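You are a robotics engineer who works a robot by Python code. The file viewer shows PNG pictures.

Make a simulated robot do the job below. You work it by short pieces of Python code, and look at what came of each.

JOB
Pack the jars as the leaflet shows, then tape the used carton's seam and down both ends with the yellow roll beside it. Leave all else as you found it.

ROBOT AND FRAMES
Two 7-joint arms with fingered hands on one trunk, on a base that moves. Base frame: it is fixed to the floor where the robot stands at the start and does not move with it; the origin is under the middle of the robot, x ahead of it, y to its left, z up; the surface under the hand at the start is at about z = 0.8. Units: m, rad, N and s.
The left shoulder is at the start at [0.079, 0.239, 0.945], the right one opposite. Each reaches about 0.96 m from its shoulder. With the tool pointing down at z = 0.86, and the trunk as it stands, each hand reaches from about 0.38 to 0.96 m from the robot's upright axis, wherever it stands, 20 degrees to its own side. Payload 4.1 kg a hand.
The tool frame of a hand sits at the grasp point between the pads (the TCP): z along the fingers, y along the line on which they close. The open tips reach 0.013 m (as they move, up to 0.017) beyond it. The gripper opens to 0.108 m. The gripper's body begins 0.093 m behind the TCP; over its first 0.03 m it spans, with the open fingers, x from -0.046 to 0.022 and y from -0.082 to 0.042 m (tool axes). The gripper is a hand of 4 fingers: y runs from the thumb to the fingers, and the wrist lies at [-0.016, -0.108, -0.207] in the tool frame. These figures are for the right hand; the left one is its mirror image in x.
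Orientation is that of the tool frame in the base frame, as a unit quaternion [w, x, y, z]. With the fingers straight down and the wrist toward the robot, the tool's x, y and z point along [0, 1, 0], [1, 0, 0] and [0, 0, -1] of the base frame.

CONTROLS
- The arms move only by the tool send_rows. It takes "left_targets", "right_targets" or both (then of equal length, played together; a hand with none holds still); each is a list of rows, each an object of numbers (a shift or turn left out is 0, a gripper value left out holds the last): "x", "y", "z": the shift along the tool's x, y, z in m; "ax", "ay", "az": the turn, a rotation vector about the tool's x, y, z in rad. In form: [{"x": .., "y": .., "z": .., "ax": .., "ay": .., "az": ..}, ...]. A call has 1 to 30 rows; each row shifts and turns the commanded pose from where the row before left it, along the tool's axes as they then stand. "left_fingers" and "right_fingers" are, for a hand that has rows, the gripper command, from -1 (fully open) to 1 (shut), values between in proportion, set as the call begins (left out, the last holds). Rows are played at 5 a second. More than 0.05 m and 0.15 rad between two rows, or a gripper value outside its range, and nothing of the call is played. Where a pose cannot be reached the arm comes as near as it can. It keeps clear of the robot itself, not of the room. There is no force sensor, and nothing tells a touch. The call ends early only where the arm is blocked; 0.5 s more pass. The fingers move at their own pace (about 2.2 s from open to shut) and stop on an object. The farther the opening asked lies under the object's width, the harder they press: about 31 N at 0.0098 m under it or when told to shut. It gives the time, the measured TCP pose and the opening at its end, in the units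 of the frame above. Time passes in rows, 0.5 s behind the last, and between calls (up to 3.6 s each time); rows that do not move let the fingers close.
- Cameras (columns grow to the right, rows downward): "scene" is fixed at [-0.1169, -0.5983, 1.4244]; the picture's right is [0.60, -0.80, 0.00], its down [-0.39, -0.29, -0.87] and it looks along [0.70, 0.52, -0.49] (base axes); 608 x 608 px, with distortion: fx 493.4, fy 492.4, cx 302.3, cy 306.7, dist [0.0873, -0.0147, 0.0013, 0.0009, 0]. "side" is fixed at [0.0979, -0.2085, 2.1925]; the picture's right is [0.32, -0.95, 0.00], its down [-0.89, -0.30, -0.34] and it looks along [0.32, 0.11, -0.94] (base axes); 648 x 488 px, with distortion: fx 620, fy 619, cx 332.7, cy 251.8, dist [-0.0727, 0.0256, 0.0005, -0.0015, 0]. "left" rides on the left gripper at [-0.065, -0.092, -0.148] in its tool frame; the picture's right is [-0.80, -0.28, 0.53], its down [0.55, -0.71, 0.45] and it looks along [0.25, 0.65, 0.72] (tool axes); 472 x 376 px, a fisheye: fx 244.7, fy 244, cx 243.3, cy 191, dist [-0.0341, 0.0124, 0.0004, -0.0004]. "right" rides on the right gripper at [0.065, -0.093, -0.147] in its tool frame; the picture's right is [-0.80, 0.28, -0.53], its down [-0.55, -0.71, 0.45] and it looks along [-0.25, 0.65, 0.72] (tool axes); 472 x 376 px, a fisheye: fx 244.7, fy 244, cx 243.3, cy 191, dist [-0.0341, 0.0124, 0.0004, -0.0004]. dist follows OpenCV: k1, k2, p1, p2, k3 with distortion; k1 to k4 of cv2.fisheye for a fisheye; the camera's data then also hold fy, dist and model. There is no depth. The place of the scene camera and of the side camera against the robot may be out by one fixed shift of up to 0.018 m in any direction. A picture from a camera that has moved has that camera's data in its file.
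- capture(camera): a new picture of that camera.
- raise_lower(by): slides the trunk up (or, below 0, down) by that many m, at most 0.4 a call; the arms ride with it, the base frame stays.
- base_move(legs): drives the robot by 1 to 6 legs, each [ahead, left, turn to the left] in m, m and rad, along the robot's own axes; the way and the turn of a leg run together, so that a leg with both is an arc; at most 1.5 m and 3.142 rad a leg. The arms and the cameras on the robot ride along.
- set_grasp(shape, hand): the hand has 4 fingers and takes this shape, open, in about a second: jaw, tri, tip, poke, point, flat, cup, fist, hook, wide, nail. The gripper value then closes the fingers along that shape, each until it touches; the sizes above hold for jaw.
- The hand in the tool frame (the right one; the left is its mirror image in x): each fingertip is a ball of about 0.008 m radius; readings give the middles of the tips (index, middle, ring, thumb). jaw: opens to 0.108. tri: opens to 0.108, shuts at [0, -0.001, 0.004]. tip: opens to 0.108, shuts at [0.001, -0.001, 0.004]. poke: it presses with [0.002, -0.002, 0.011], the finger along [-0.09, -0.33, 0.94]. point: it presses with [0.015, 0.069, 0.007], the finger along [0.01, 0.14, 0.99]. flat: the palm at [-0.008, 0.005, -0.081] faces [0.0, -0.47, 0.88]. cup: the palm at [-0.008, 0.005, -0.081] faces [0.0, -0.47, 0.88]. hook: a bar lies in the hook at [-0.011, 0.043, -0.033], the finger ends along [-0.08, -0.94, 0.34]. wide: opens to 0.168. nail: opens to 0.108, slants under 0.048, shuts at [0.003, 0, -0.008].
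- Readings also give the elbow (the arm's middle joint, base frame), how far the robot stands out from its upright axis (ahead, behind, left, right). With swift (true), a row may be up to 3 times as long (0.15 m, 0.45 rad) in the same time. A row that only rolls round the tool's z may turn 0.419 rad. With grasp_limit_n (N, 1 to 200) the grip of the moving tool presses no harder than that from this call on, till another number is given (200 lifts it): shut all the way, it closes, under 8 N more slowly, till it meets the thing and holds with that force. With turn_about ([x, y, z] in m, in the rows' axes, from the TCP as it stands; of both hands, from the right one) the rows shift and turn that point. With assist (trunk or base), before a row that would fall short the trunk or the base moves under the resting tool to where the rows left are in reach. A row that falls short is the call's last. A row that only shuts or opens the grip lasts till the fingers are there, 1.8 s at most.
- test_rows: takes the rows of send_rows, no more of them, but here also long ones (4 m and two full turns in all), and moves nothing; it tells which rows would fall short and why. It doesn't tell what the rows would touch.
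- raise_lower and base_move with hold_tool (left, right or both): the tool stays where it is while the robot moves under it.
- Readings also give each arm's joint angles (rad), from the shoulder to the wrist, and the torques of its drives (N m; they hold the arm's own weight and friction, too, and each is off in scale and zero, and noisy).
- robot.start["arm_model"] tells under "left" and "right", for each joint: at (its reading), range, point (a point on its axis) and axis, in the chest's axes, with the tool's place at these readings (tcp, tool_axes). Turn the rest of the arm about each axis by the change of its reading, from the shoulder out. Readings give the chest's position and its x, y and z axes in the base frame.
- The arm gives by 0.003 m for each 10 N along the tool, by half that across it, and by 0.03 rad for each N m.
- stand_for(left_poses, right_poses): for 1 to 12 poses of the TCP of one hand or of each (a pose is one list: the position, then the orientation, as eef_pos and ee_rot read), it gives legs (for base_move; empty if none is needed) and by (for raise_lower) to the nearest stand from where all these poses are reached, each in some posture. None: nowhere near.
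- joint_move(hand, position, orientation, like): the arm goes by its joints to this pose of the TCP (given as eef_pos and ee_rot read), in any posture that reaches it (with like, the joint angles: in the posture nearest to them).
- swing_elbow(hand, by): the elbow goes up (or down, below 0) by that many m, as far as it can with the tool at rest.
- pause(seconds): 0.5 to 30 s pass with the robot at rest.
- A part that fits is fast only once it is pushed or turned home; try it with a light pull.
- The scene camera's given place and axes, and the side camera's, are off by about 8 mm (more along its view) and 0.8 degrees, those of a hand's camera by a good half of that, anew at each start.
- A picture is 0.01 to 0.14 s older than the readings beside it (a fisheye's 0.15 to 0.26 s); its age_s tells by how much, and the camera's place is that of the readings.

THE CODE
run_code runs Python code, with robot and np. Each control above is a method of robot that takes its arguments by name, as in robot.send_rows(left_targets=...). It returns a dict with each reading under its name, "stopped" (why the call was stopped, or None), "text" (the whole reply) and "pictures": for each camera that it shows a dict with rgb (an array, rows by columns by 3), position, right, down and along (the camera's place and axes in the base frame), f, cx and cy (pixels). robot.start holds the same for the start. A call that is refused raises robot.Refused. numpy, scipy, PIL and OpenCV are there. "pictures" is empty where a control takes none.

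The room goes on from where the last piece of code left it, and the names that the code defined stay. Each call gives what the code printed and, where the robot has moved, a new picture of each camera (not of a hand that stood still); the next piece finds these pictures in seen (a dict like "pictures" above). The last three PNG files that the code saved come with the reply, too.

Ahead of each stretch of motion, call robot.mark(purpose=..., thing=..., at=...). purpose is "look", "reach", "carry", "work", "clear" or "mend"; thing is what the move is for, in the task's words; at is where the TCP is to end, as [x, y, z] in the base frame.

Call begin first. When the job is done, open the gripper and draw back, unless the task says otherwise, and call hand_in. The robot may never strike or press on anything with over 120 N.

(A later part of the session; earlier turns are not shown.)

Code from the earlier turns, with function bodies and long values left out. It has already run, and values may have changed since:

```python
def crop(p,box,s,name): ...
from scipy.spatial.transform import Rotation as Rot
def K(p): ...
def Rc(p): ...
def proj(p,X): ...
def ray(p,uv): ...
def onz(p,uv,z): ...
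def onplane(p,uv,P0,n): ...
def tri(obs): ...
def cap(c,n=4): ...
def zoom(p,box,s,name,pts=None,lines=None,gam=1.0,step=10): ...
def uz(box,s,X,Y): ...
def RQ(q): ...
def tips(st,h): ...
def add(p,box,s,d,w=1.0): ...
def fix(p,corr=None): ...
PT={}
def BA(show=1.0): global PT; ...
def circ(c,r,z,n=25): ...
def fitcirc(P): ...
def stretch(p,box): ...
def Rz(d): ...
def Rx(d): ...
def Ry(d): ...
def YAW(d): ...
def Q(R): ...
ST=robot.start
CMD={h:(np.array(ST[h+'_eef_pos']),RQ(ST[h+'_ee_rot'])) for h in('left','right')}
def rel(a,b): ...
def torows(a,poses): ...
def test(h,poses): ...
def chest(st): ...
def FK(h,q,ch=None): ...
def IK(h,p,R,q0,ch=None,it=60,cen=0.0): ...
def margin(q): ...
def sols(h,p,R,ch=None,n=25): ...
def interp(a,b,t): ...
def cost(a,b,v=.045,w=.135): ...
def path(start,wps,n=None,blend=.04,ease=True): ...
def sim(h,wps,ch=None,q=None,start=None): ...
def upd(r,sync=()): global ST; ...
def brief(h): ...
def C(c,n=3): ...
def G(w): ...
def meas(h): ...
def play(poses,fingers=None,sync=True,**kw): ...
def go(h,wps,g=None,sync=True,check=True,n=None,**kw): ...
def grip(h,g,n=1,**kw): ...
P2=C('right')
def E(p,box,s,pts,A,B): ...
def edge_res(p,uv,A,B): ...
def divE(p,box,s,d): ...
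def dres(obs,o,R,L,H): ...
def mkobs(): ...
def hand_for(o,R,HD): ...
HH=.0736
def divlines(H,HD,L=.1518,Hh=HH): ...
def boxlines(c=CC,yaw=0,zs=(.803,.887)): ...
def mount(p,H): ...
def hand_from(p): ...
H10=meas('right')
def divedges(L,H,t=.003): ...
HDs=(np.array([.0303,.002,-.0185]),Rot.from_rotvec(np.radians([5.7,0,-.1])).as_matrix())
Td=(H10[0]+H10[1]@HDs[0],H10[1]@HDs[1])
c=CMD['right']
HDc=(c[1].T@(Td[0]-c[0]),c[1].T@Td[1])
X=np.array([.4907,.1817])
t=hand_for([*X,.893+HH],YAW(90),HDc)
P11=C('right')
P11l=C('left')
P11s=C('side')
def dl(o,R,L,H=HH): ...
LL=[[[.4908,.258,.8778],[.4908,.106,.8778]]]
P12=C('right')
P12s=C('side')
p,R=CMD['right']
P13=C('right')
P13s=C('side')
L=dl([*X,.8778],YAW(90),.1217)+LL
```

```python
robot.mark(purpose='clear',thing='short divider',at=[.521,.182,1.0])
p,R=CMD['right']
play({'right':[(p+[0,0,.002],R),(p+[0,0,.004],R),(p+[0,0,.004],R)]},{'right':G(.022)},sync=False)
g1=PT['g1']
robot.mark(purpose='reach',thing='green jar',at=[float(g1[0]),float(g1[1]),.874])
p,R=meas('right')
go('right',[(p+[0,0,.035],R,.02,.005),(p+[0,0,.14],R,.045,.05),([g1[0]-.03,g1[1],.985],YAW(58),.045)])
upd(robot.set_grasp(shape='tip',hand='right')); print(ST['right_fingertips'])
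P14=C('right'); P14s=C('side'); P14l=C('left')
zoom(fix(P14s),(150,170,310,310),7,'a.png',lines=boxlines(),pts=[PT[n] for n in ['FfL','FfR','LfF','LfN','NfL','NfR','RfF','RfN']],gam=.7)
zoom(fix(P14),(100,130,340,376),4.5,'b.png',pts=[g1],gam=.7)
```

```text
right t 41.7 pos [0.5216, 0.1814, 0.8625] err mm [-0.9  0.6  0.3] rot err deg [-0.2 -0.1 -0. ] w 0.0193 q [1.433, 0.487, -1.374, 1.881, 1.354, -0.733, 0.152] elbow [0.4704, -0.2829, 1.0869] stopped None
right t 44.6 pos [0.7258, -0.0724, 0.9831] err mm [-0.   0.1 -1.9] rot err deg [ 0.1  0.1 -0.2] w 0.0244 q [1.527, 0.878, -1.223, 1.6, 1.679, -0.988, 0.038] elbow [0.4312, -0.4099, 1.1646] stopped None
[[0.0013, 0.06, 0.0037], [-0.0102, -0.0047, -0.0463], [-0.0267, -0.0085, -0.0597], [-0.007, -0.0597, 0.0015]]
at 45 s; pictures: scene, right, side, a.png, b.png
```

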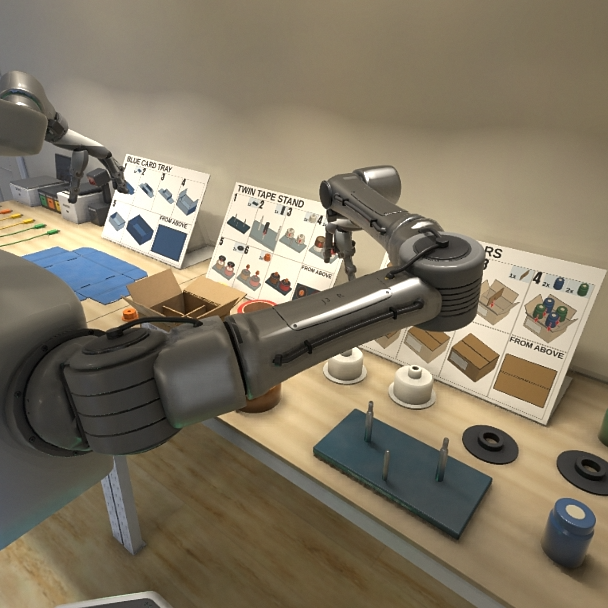

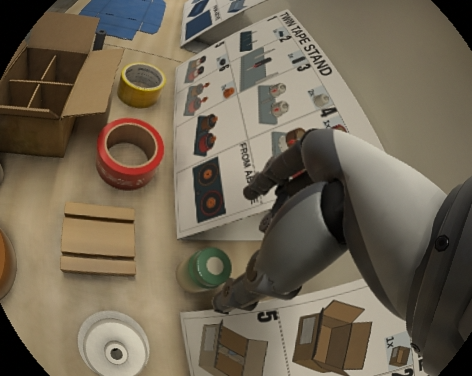

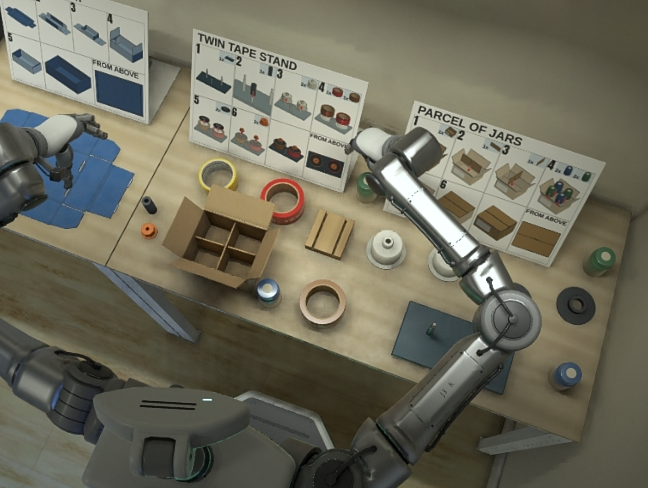

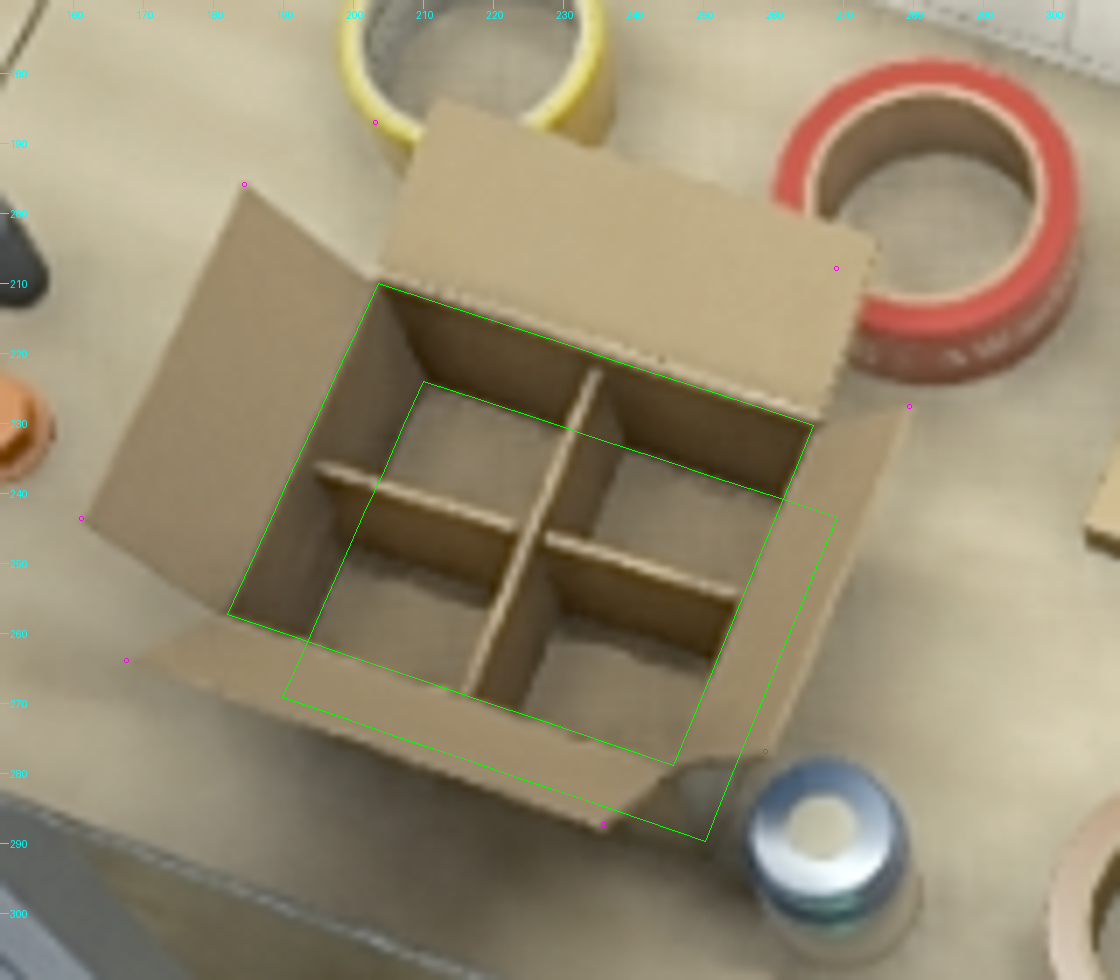

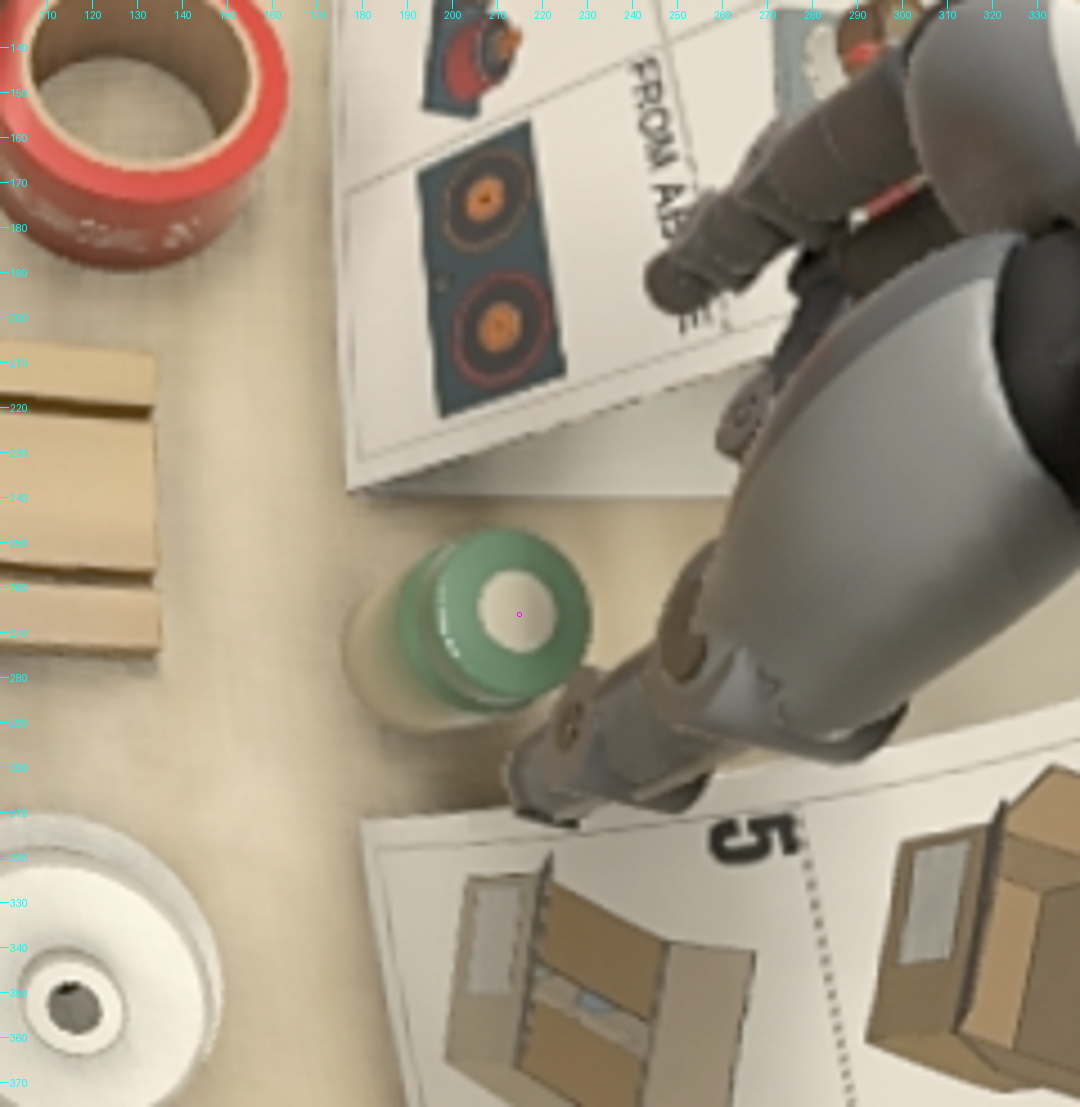

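```python
Rg=YAW(58); pg=np.array([g1[0],g1[1],.8738])+Rg[:,0]*.001
go('right',[(pg+[-.003,0,.035],Rg,.025,.015),(pg,Rg,.012)],G(.068))
print(ST['right_fingertips'])
P15=C('right')
zoom(fix(P15),(170,150,330,330),6,'a.png',pts=np.vstack([[g1],tips(ST,'right')]),lines=[circ(g1,.0232,g1[2])],gam=.7)
```

```text
right t 47.3 pos [0.7544, -0.0749, 0.8759] err mm [-0.6 -3.   2.1] rot err deg [-0.2  0.3  0.4] w 0.0707 q [1.4, 0.78, -1.29, 1.473, 1.613, -0.86, -0.072] elbow [0.4403, -0.3921, 1.1089] stopped None
[[-0.0002, 0.0411, 0.0049], [-0.01, -0.0033, -0.0508], [-0.0267, -0.0085, -0.0597], [-0.0036, -0.0418, 0.003]]
at 47 s; pictures: scene, right, side, a.png
```

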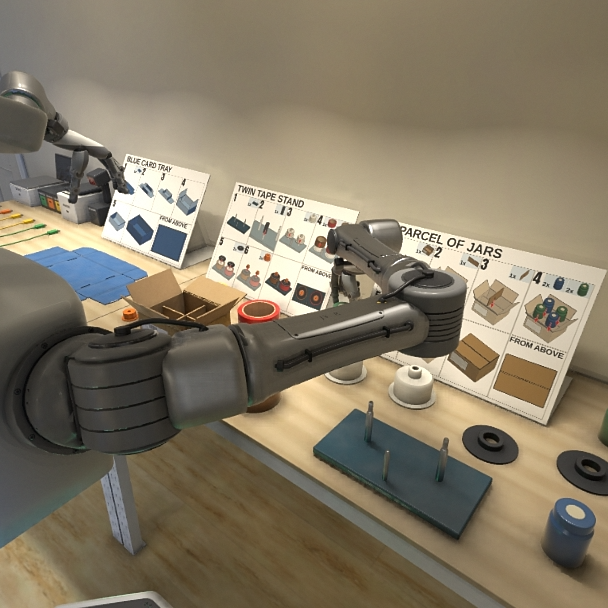

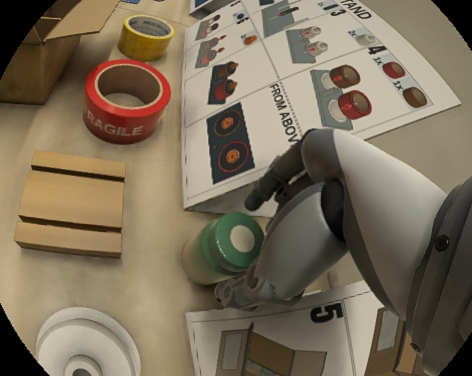

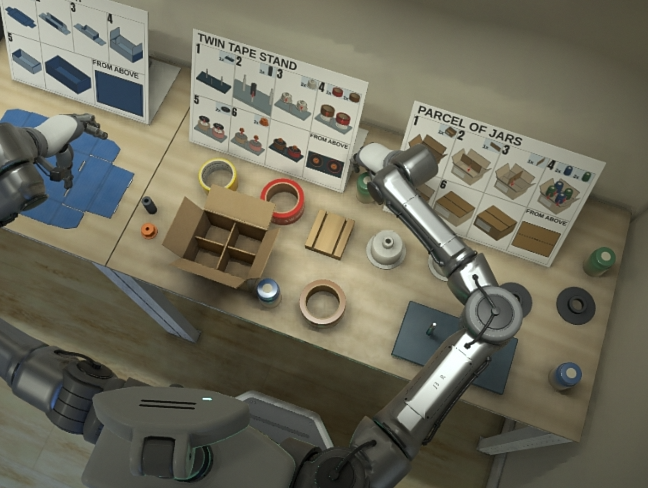

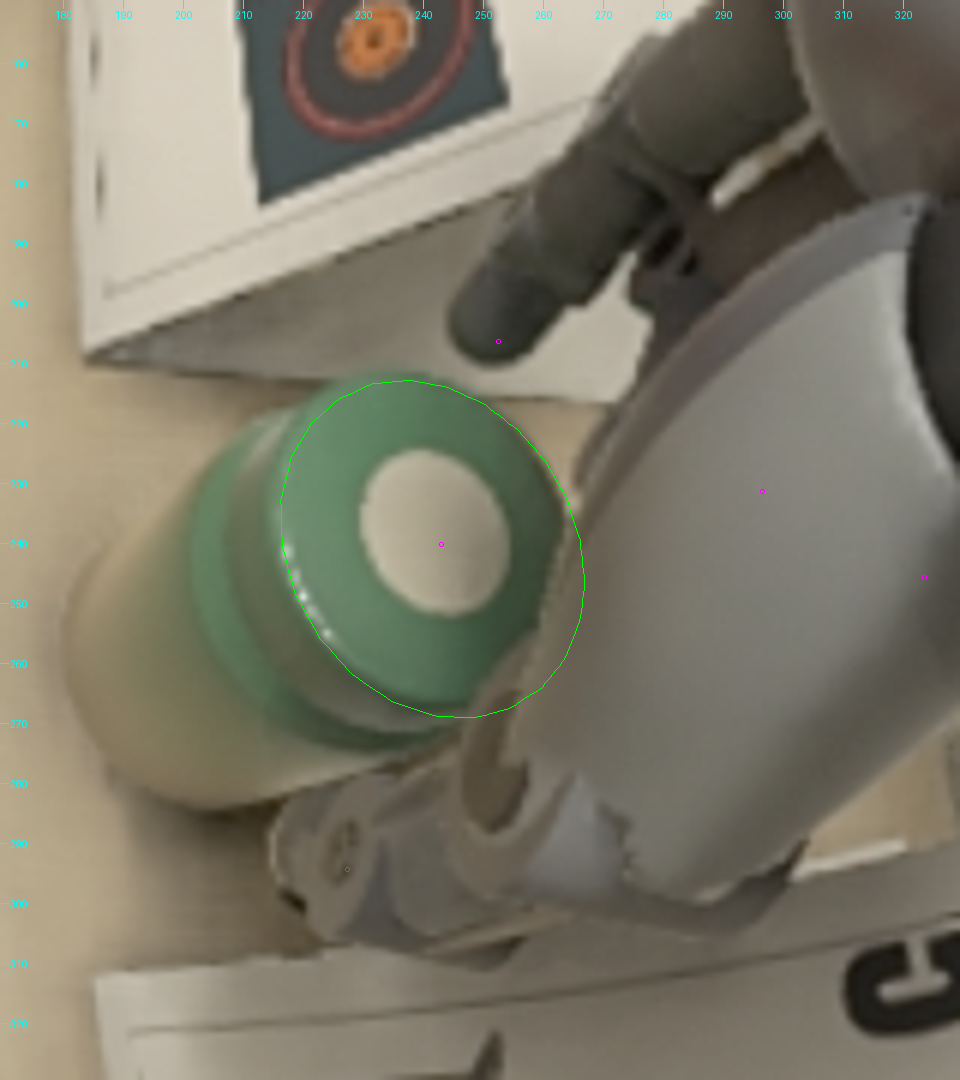

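```python
X1,e=tri([(fix(P15),uz((170,150),6,436,532)),(fix(P14),uz((100,130),4.5,517,612)),(fix(P2),uz((100,130),5,1033,926))]); print(X1,e)
J=onz(fix(P15),uz((170,150),6,436,532),X1[2]); Hh=hand_from(P15); print('jar in tool',Hh[1].T@(J-Hh[0]), meas('right')[1].T@(J-meas('right')[0]))
want=np.array([-.0015,0,-.003])
have=(Hh[1].T@(J-Hh[0])+meas('right')[1].T@(J-meas('right')[0]))/2
p,R=CMD['right']; d=R@(have-want); print(d)
play({'right':[(p+d*.6,R),(p+d,R)]},{'right':G(.056)},sync=False)
grip('right',1,grasp_limit_n=16)
P16=C('right')
zoom(fix(P16),(170,150,330,330),6,'a.png',pts=tips(ST,'right'),gam=.7)
```

```text
[ 0.7546 -0.0718  0.8769] [array([0.2, 0.9]), array([-0. , -0.1]), array([ 0.1, -0.5])]
jar in tool [ 0.0003  0.0011 -0.0004] [ 0.0019  0.0034 -0.001 ]
[-0.001   0.0033 -0.0023]
right t 48.2 pos [0.7545, -0.0708, 0.8745] err mm [ 0.6 -2.1  3. ] rot err deg [-0.2  0.3  0.4] w 0.0599 q [1.398, 0.773, -1.293, 1.477, 1.602, -0.857, -0.059] elbow [0.441, -0.3905, 1.107] stopped None
right t 49.7 pos [0.7535, -0.0699, 0.8736] err mm [-0.4 -1.2  2.1] rot err deg [-0.2  0.3  0.4] w 0.0387 q [1.398, 0.771, -1.293, 1.473, 1.604, -0.857, -0.059] elbow [0.441, -0.3905, 1.107] stopped None
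[[0.0001, 0.0238, 0.0036], [-0.0086, -0.004, -0.056], [-0.0268, -0.0076, -0.0644], [-0.0032, -0.0325, 0.0019]]
at 50 s; pictures: scene, right, side, a.png
```

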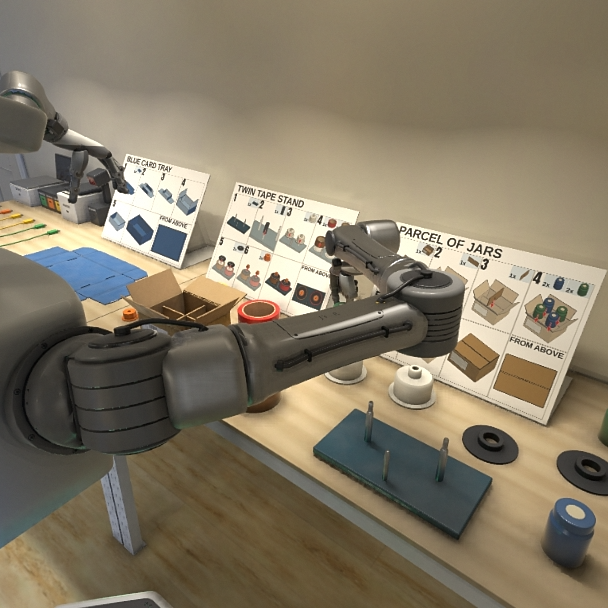

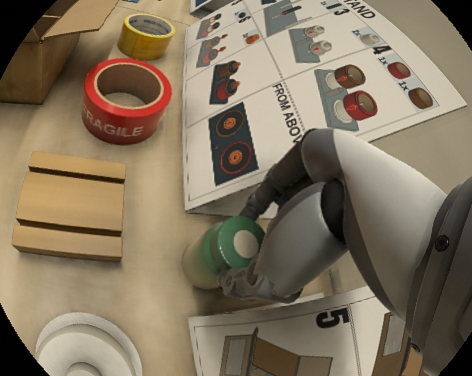

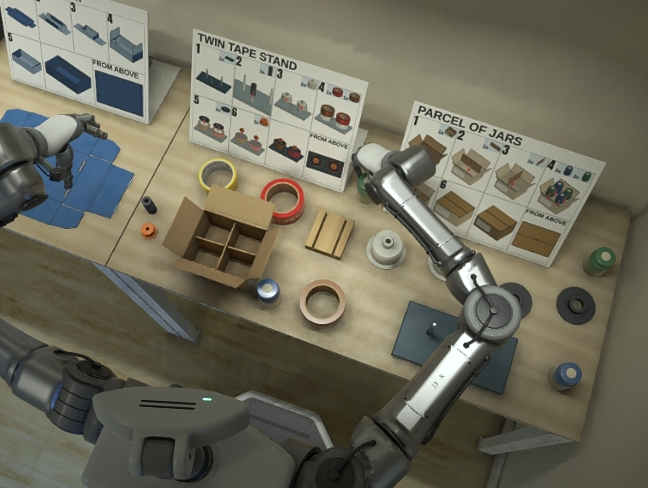

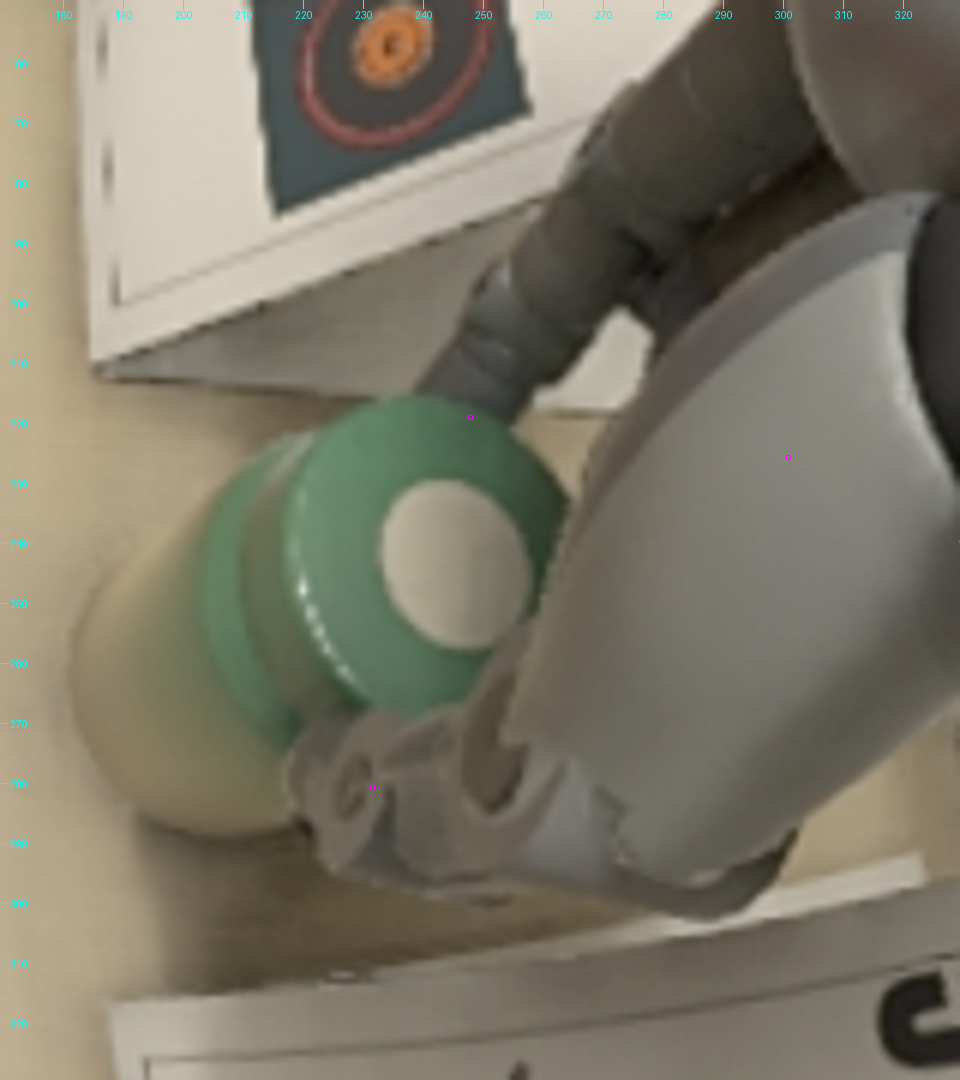

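```python
CC=np.array([.4907,.1808,0])
cellNL=np.array([CC[0]-.0305,CC[1]+.037,0])
robot.mark(purpose='carry',thing='green jar',at=[float(cellNL[0]),float(cellNL[1]),.878])
p,R=CMD['right']
go('right',[(p+[0,0,.025],R,.01)],sync=False); print(ST['right_fingertips'])
P17=C('right')
zoom(fix(P17),(170,150,330,330),6,'a.png',pts=tips(ST,'right'),gam=.7)
```

```text
right t 51.0 pos [0.7527, -0.0707, 0.8983] err mm [-1.2 -2.   1.8] rot err deg [-0.2  0.3  0.4] w 0.0383 q [1.424, 0.787, -1.272, 1.48, 1.625, -0.892, -0.059] elbow [0.4443, -0.3917, 1.1202] stopped None
[[0.0001, 0.0235, 0.0041], [-0.0088, -0.0033, -0.0625], [-0.0264, -0.0058, -0.0709], [-0.0032, -0.0325, 0.0019]]
at 51 s; pictures: scene, right, side, a.png
```

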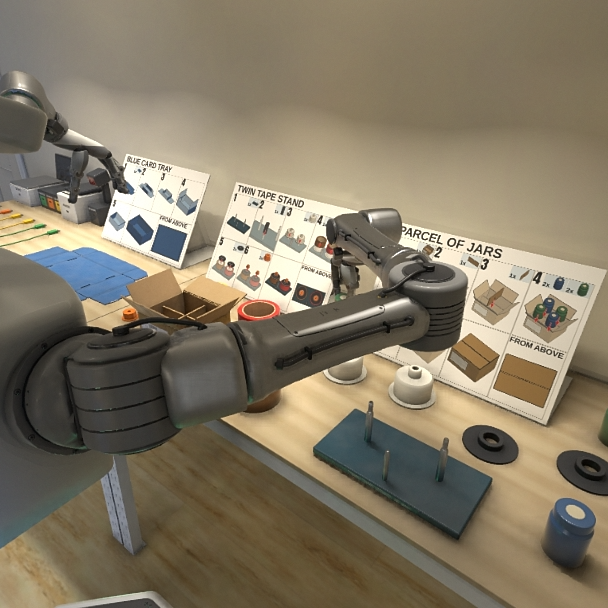

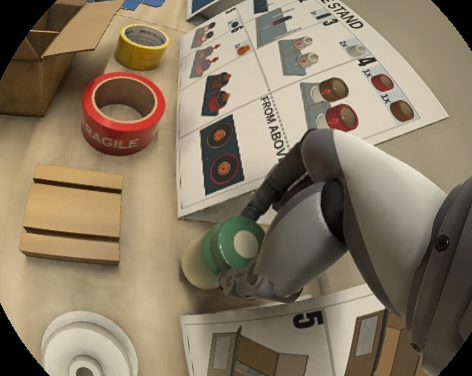

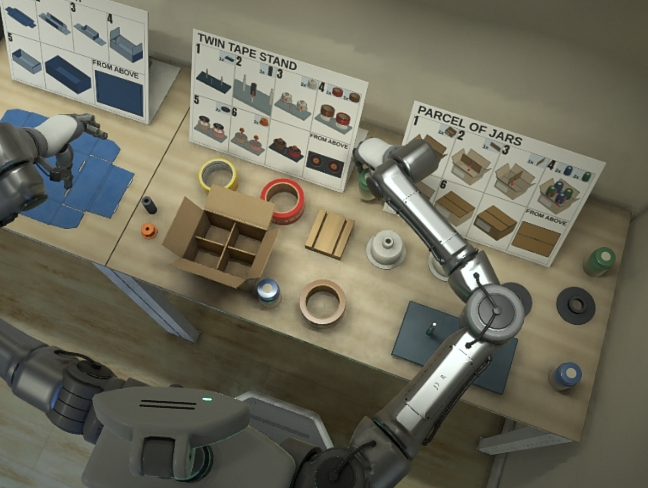

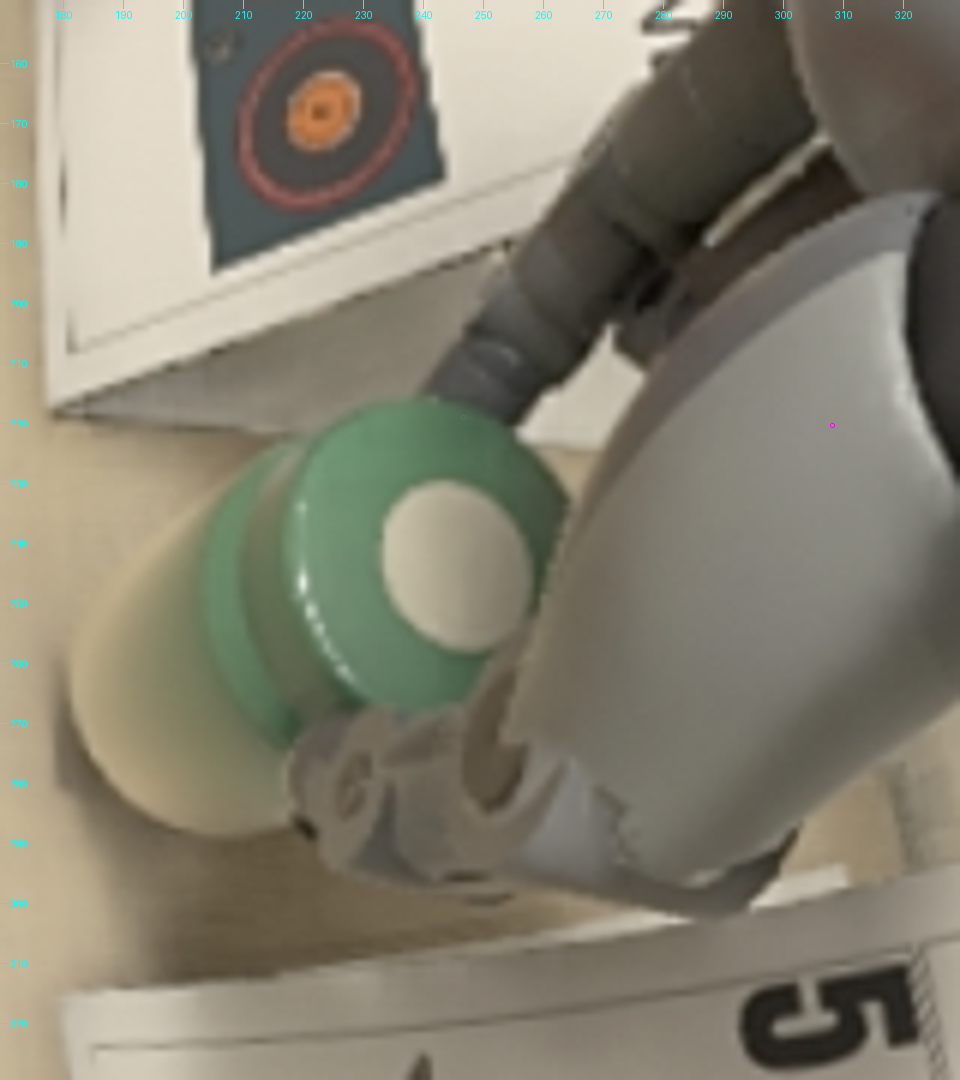

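```python
J=onz(fix(P16),uz((170,150),6,456,564),.8769); Hh=hand_from(P16); JH=Hh[1].T@(J-Hh[0]); print(JH)
Rp=YAW(56)
tgt=cellNL+[0,0,.895+.0765]-Rp@JH
p,R=meas('right')
go('right',[(p+[-.02,0,.15],R,.04,.07),(tgt+[0,0,.085],Rp,.045,.05),(tgt,Rp,.025)])
def cells(c=CC,yaw=0):
    f=lambda v: np.array([c[0],c[1],0])+Rz(yaw)@np.array(v)
    return boxlines(c,yaw,(.889,))+[[f([0,.076,.878]),f([0,-.076,.878])],[f([.061,0,.878]),f([-.061,0,.878])]]
def jarl(c,zb): return [circ(c,.0232,zb+.0765),circ(c,.0262,zb),circ(c,.0262,zb+.056)]
P18=C('right'); P18l=C('left'); P18s=C('side')
L=cells()+jarl(cellNL,.895)
zoom(fix(P18),(110,170,310,370),6,'a.png',lines=L,gam=.6)
zoom(fix(P18l),(390,140,472,270),8,'b.png',lines=L,gam=.7)
zoom(fix(P18s),(160,190,280,295),10,'c.png',lines=L,gam=.7)
```

```text
[-0.0023 -0.0036 -0.0038]
right t 54.7 pos [0.4611, 0.2252, 0.9669] err mm [ 0.8  3.1 -0.8] rot err deg [ 0.1 -0.1 -0.3] w 0.0385 q [1.773, 0.4, -1.4, 2.049, 1.096, -1.077, 1.232] elbow [0.4659, -0.2138, 1.1989] stopped None
at 55 s; pictures: scene, right, side, a.png, b.png, c.png
```

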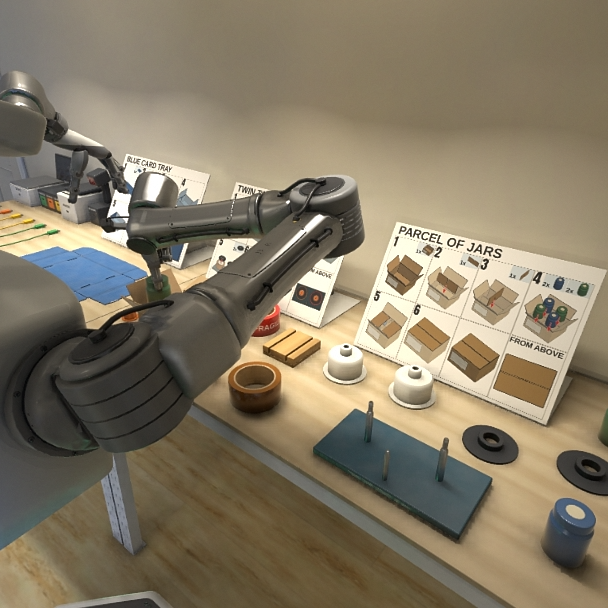

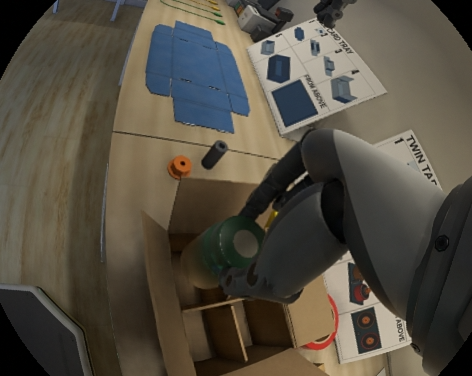

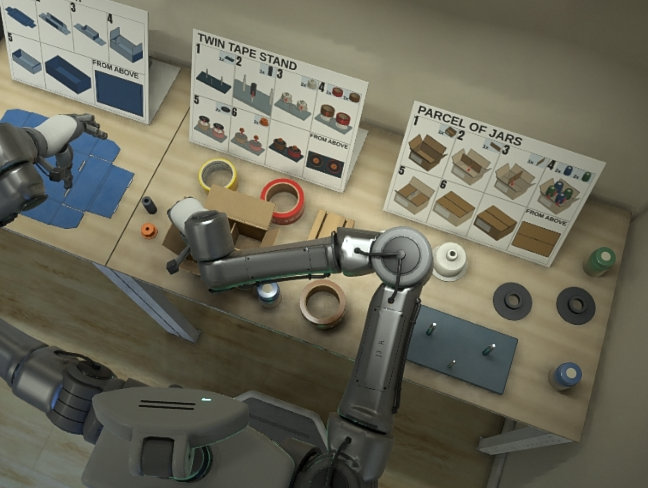

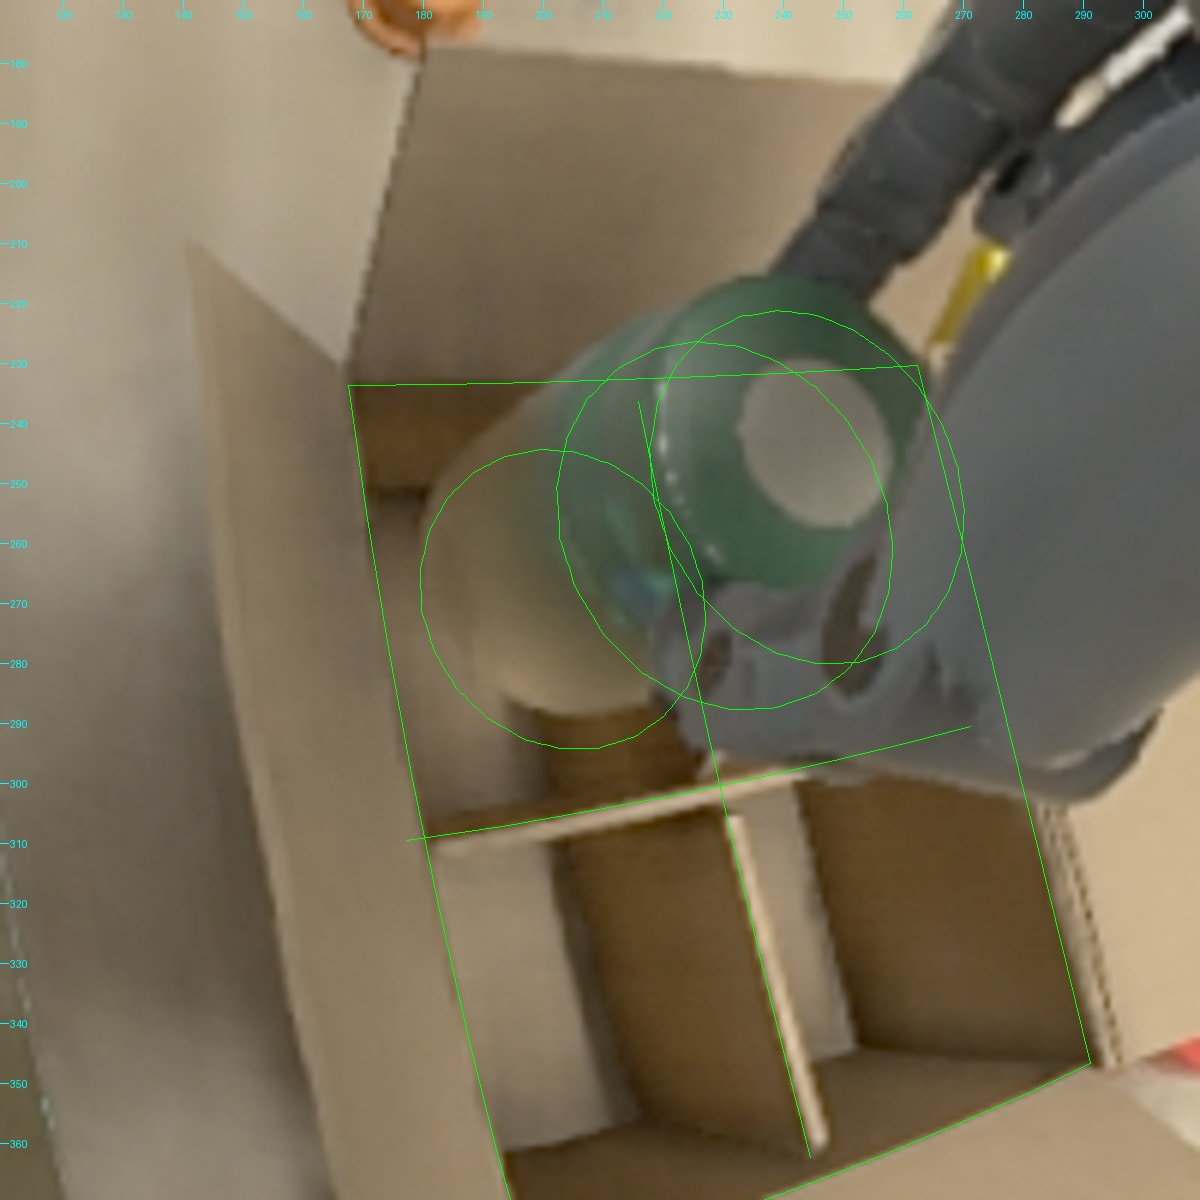

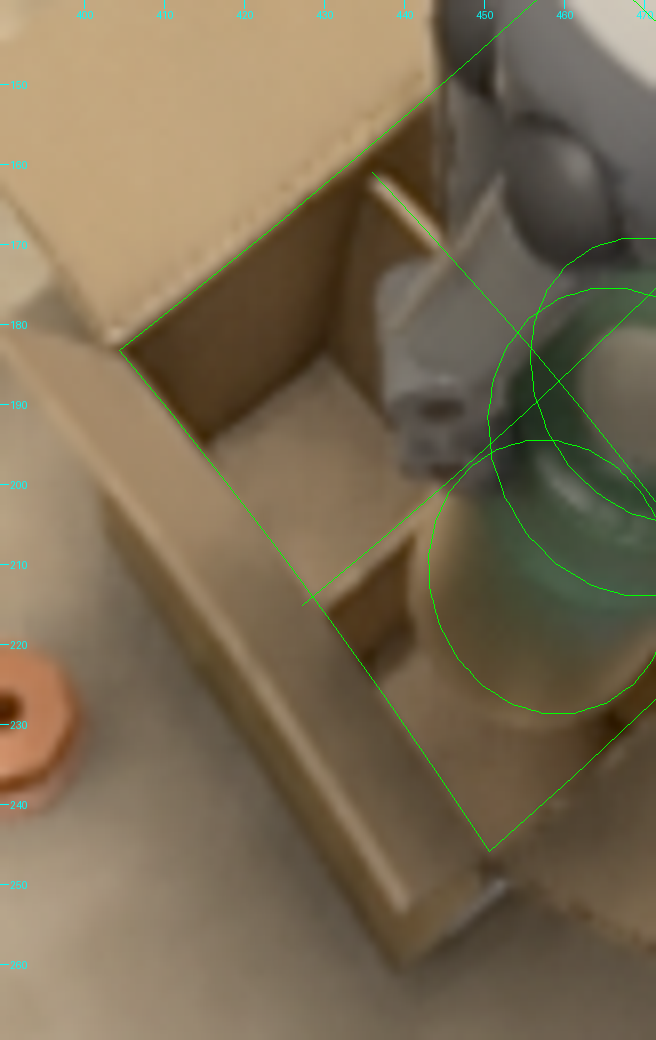

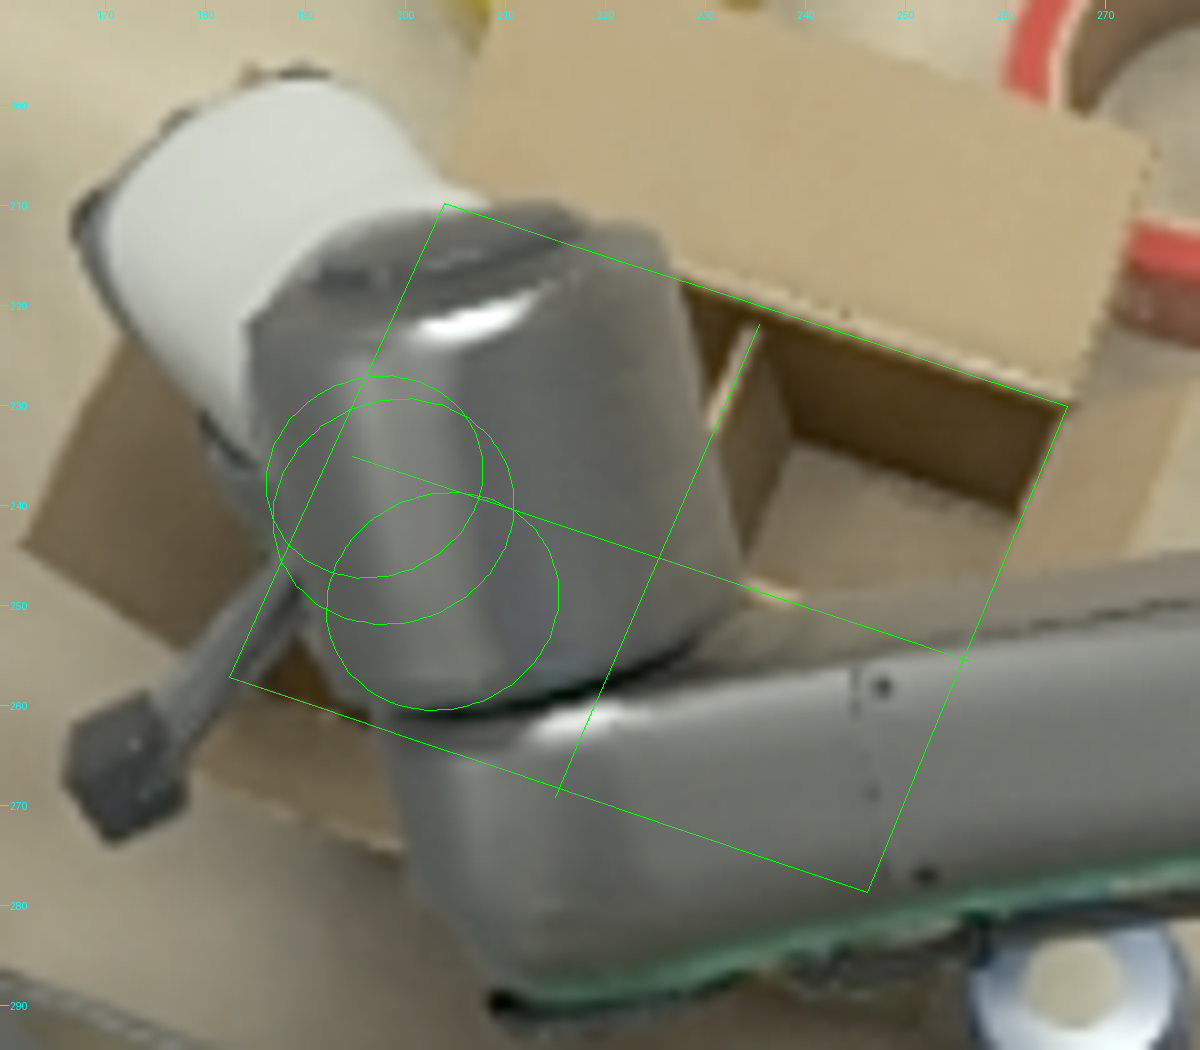

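```python
p,R=CMD['right']; dz=.877-meas('right')[0][2]
go('right',[(p+[-.0003,-.0045,-.008],R,.008,.002),(p+[-.0003,-.0045,dz+.015],R,.014,.002),(p+[-.0003,-.0045,dz],R,.005)],sync=False)
print(ST['right_joint torques'],ST['right_fingertips'])
P19=C('right'); P19l=C('left')
L=cells()+jarl(cellNL,.804)
zoom(fix(P19),(130,150,330,370),5.5,'a.png',lines=L,gam=.5)
zoom(fix(P19l),(390,140,472,270),8,'b.png',lines=L,gam=.7)
```

```text
right t 57.2 pos [0.4622, 0.221, 0.8782] err mm [2.2 3.4 0.4] rot err deg [ 0.2 -0.2 -0.3] w 0.0385 q [1.613, 0.347, -1.525, 2.042, 0.857, -1.054, 1.29] elbow [0.4738, -0.2156, 1.1306] stopped None
[17.05, 3.68, 9.69, -0.31, -0.76, 0.29, -0.03] [[0.0011, 0.0226, 0.0037], [-0.0088, -0.0033, -0.0625], [-0.0264, -0.0058, -0.0709], [-0.0032, -0.0325, 0.0019]]
at 57 s; pictures: scene, right, side, a.png, b.png
```

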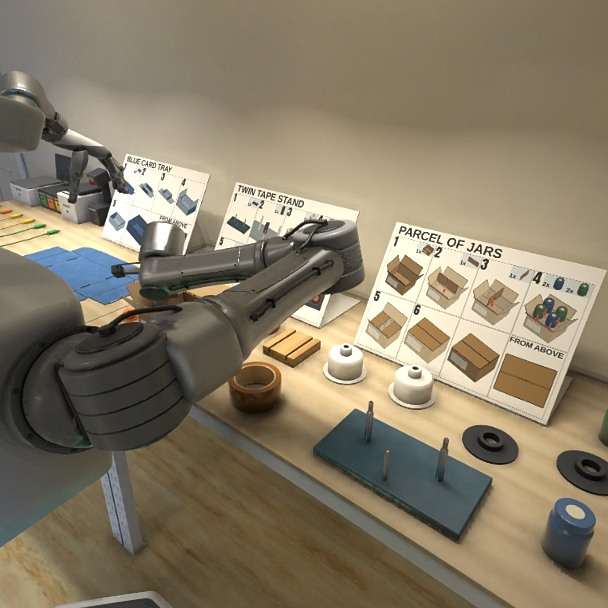

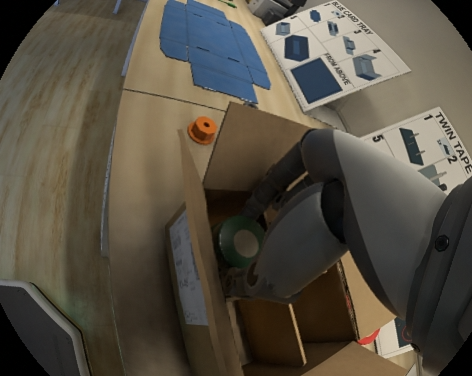

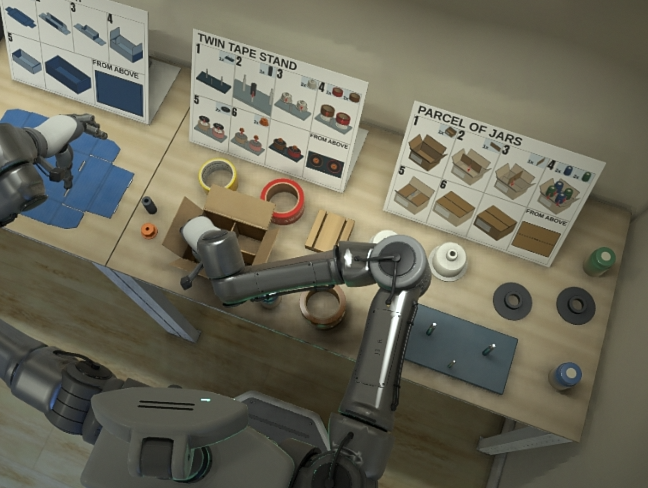

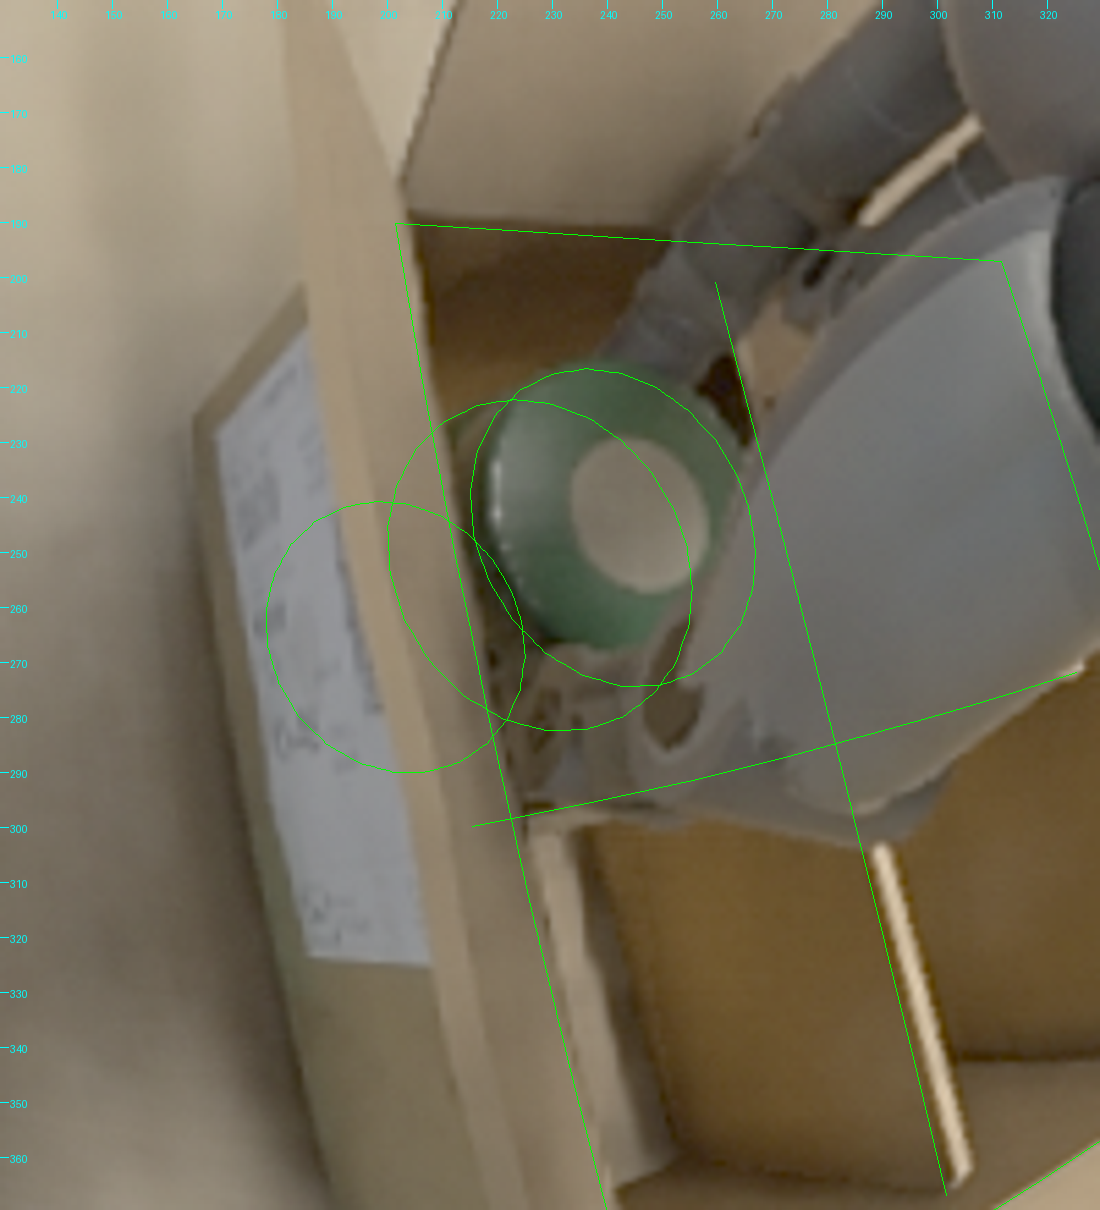

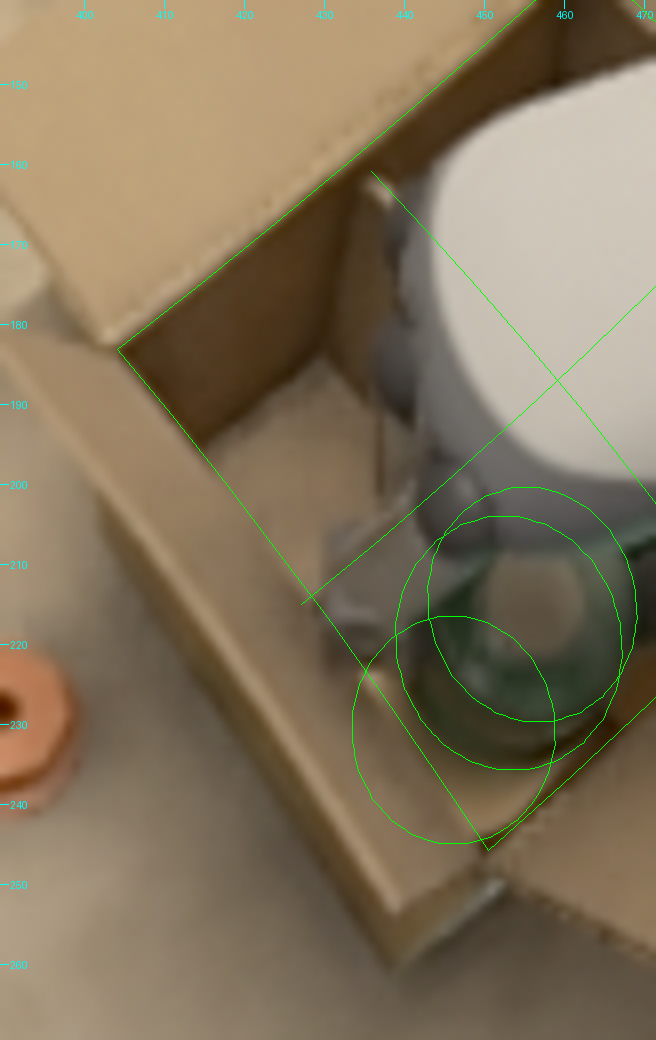

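```python
def release(opening=.054,shift=-.0025):
    p,R=CMD['right']; d=R[:,1]*shift
    play({'right':[(p+[0,0,-.0005],R),(p+d*.5,R),(p+d,R)]},{'right':G(opening)},sync=False); print(ST['right_fingertips'])
robot.mark(purpose='clear',thing='green jar',at=[.461,.221,1.0])
release()
b2=PT['b2']; Rg=YAW(-5)
robot.mark(purpose='reach',thing='blue jar',at=[float(b2[0]),float(b2[1]),.874])
p,R=meas('right')
W=[(p+[0,0,.025],R,.012,.005),(p+[0,0,.135],R,.045,.05),([.65,-.18,1.02],YAW(35),.048,.2),([b2[0]+.02,b2[1]+.01,1.0],Rg,.048,.06),([b2[0],b2[1],.925],Rg,.03)]
sim('right',[w[:2] for w in W],q=np.array(ST['right_joint angles']))
go('right',W)
P20=C('right'); P20c=C('scene'); P20s=C('side')
zoom(fix(P20),(150,170,310,350),6,'a.png',pts=[b2],lines=[circ(b2,.0232,b2[2])],gam=.7)
zoom(fix(P20c),(500,400,608,590),6,'b.png',pts=np.vstack([[b2],tips(ST,'right')]),gam=.7)
```

```text
right t 59.1 pos [0.4606, 0.2178, 0.8753] err mm [ 2.   2.3 -2.5] rot err deg [ 0.1 -0.  -0.3] w 0.0536 q [1.606, 0.351, -1.527, 2.051, 0.85, -1.058, 1.293] elbow [0.4736, -0.2174, 1.1317] stopped None
[[0.0, 0.0346, 0.0043], [-0.0093, -0.0037, -0.051], [-0.0262, -0.0085, -0.0599], [-0.0027, -0.0337, 0.0032]]
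right [0.461 0.218 0.9  ] [ 1.63  0.36 -1.48  2.05  0.91 -1.08  1.26] margin 0.46 err 0.000 elbow [ 0.48 -0.22  1.14]
right [0.461 0.218 1.01 ] [ 1.78  0.42 -1.3   2.04  1.18 -1.14  1.17] margin 0.45 err 0.000 elbow [ 0.47 -0.22  1.21]
right [ 0.65 -0.18  1.02] [ 1.45  1.22 -1.16  2.03  1.43 -1.06  0.6 ] margin 0.32 err 0.000 elbow [ 0.35 -0.51  1.18]
right [ 0.483 -0.619  1.   ] [ 0.96  2.13 -1.14  2.02  1.72 -0.69  0.36] margin 0.31 err 0.000 elbow [ 0.04 -0.58  1.27]
right [ 0.463 -0.629  0.925] [ 0.82  2.13 -1.26  2.07  1.56 -0.44  0.44] margin 0.43 err 0.000 elbow [ 0.04 -0.58  1.27]
right t 65.4 pos [0.466, -0.63, 0.9242] err mm [ 2.8 -1.1 -0.8] rot err deg [ 0.2 -0.3  0.2] w 0.056 q [1.278, 2.117, -1.63, 2.063, 1.524, -0.55, 0.41] elbow [0.0323, -0.5911, 1.2353] stopped None
at 65 s; pictures: scene, right, side, a.png, b.png
```

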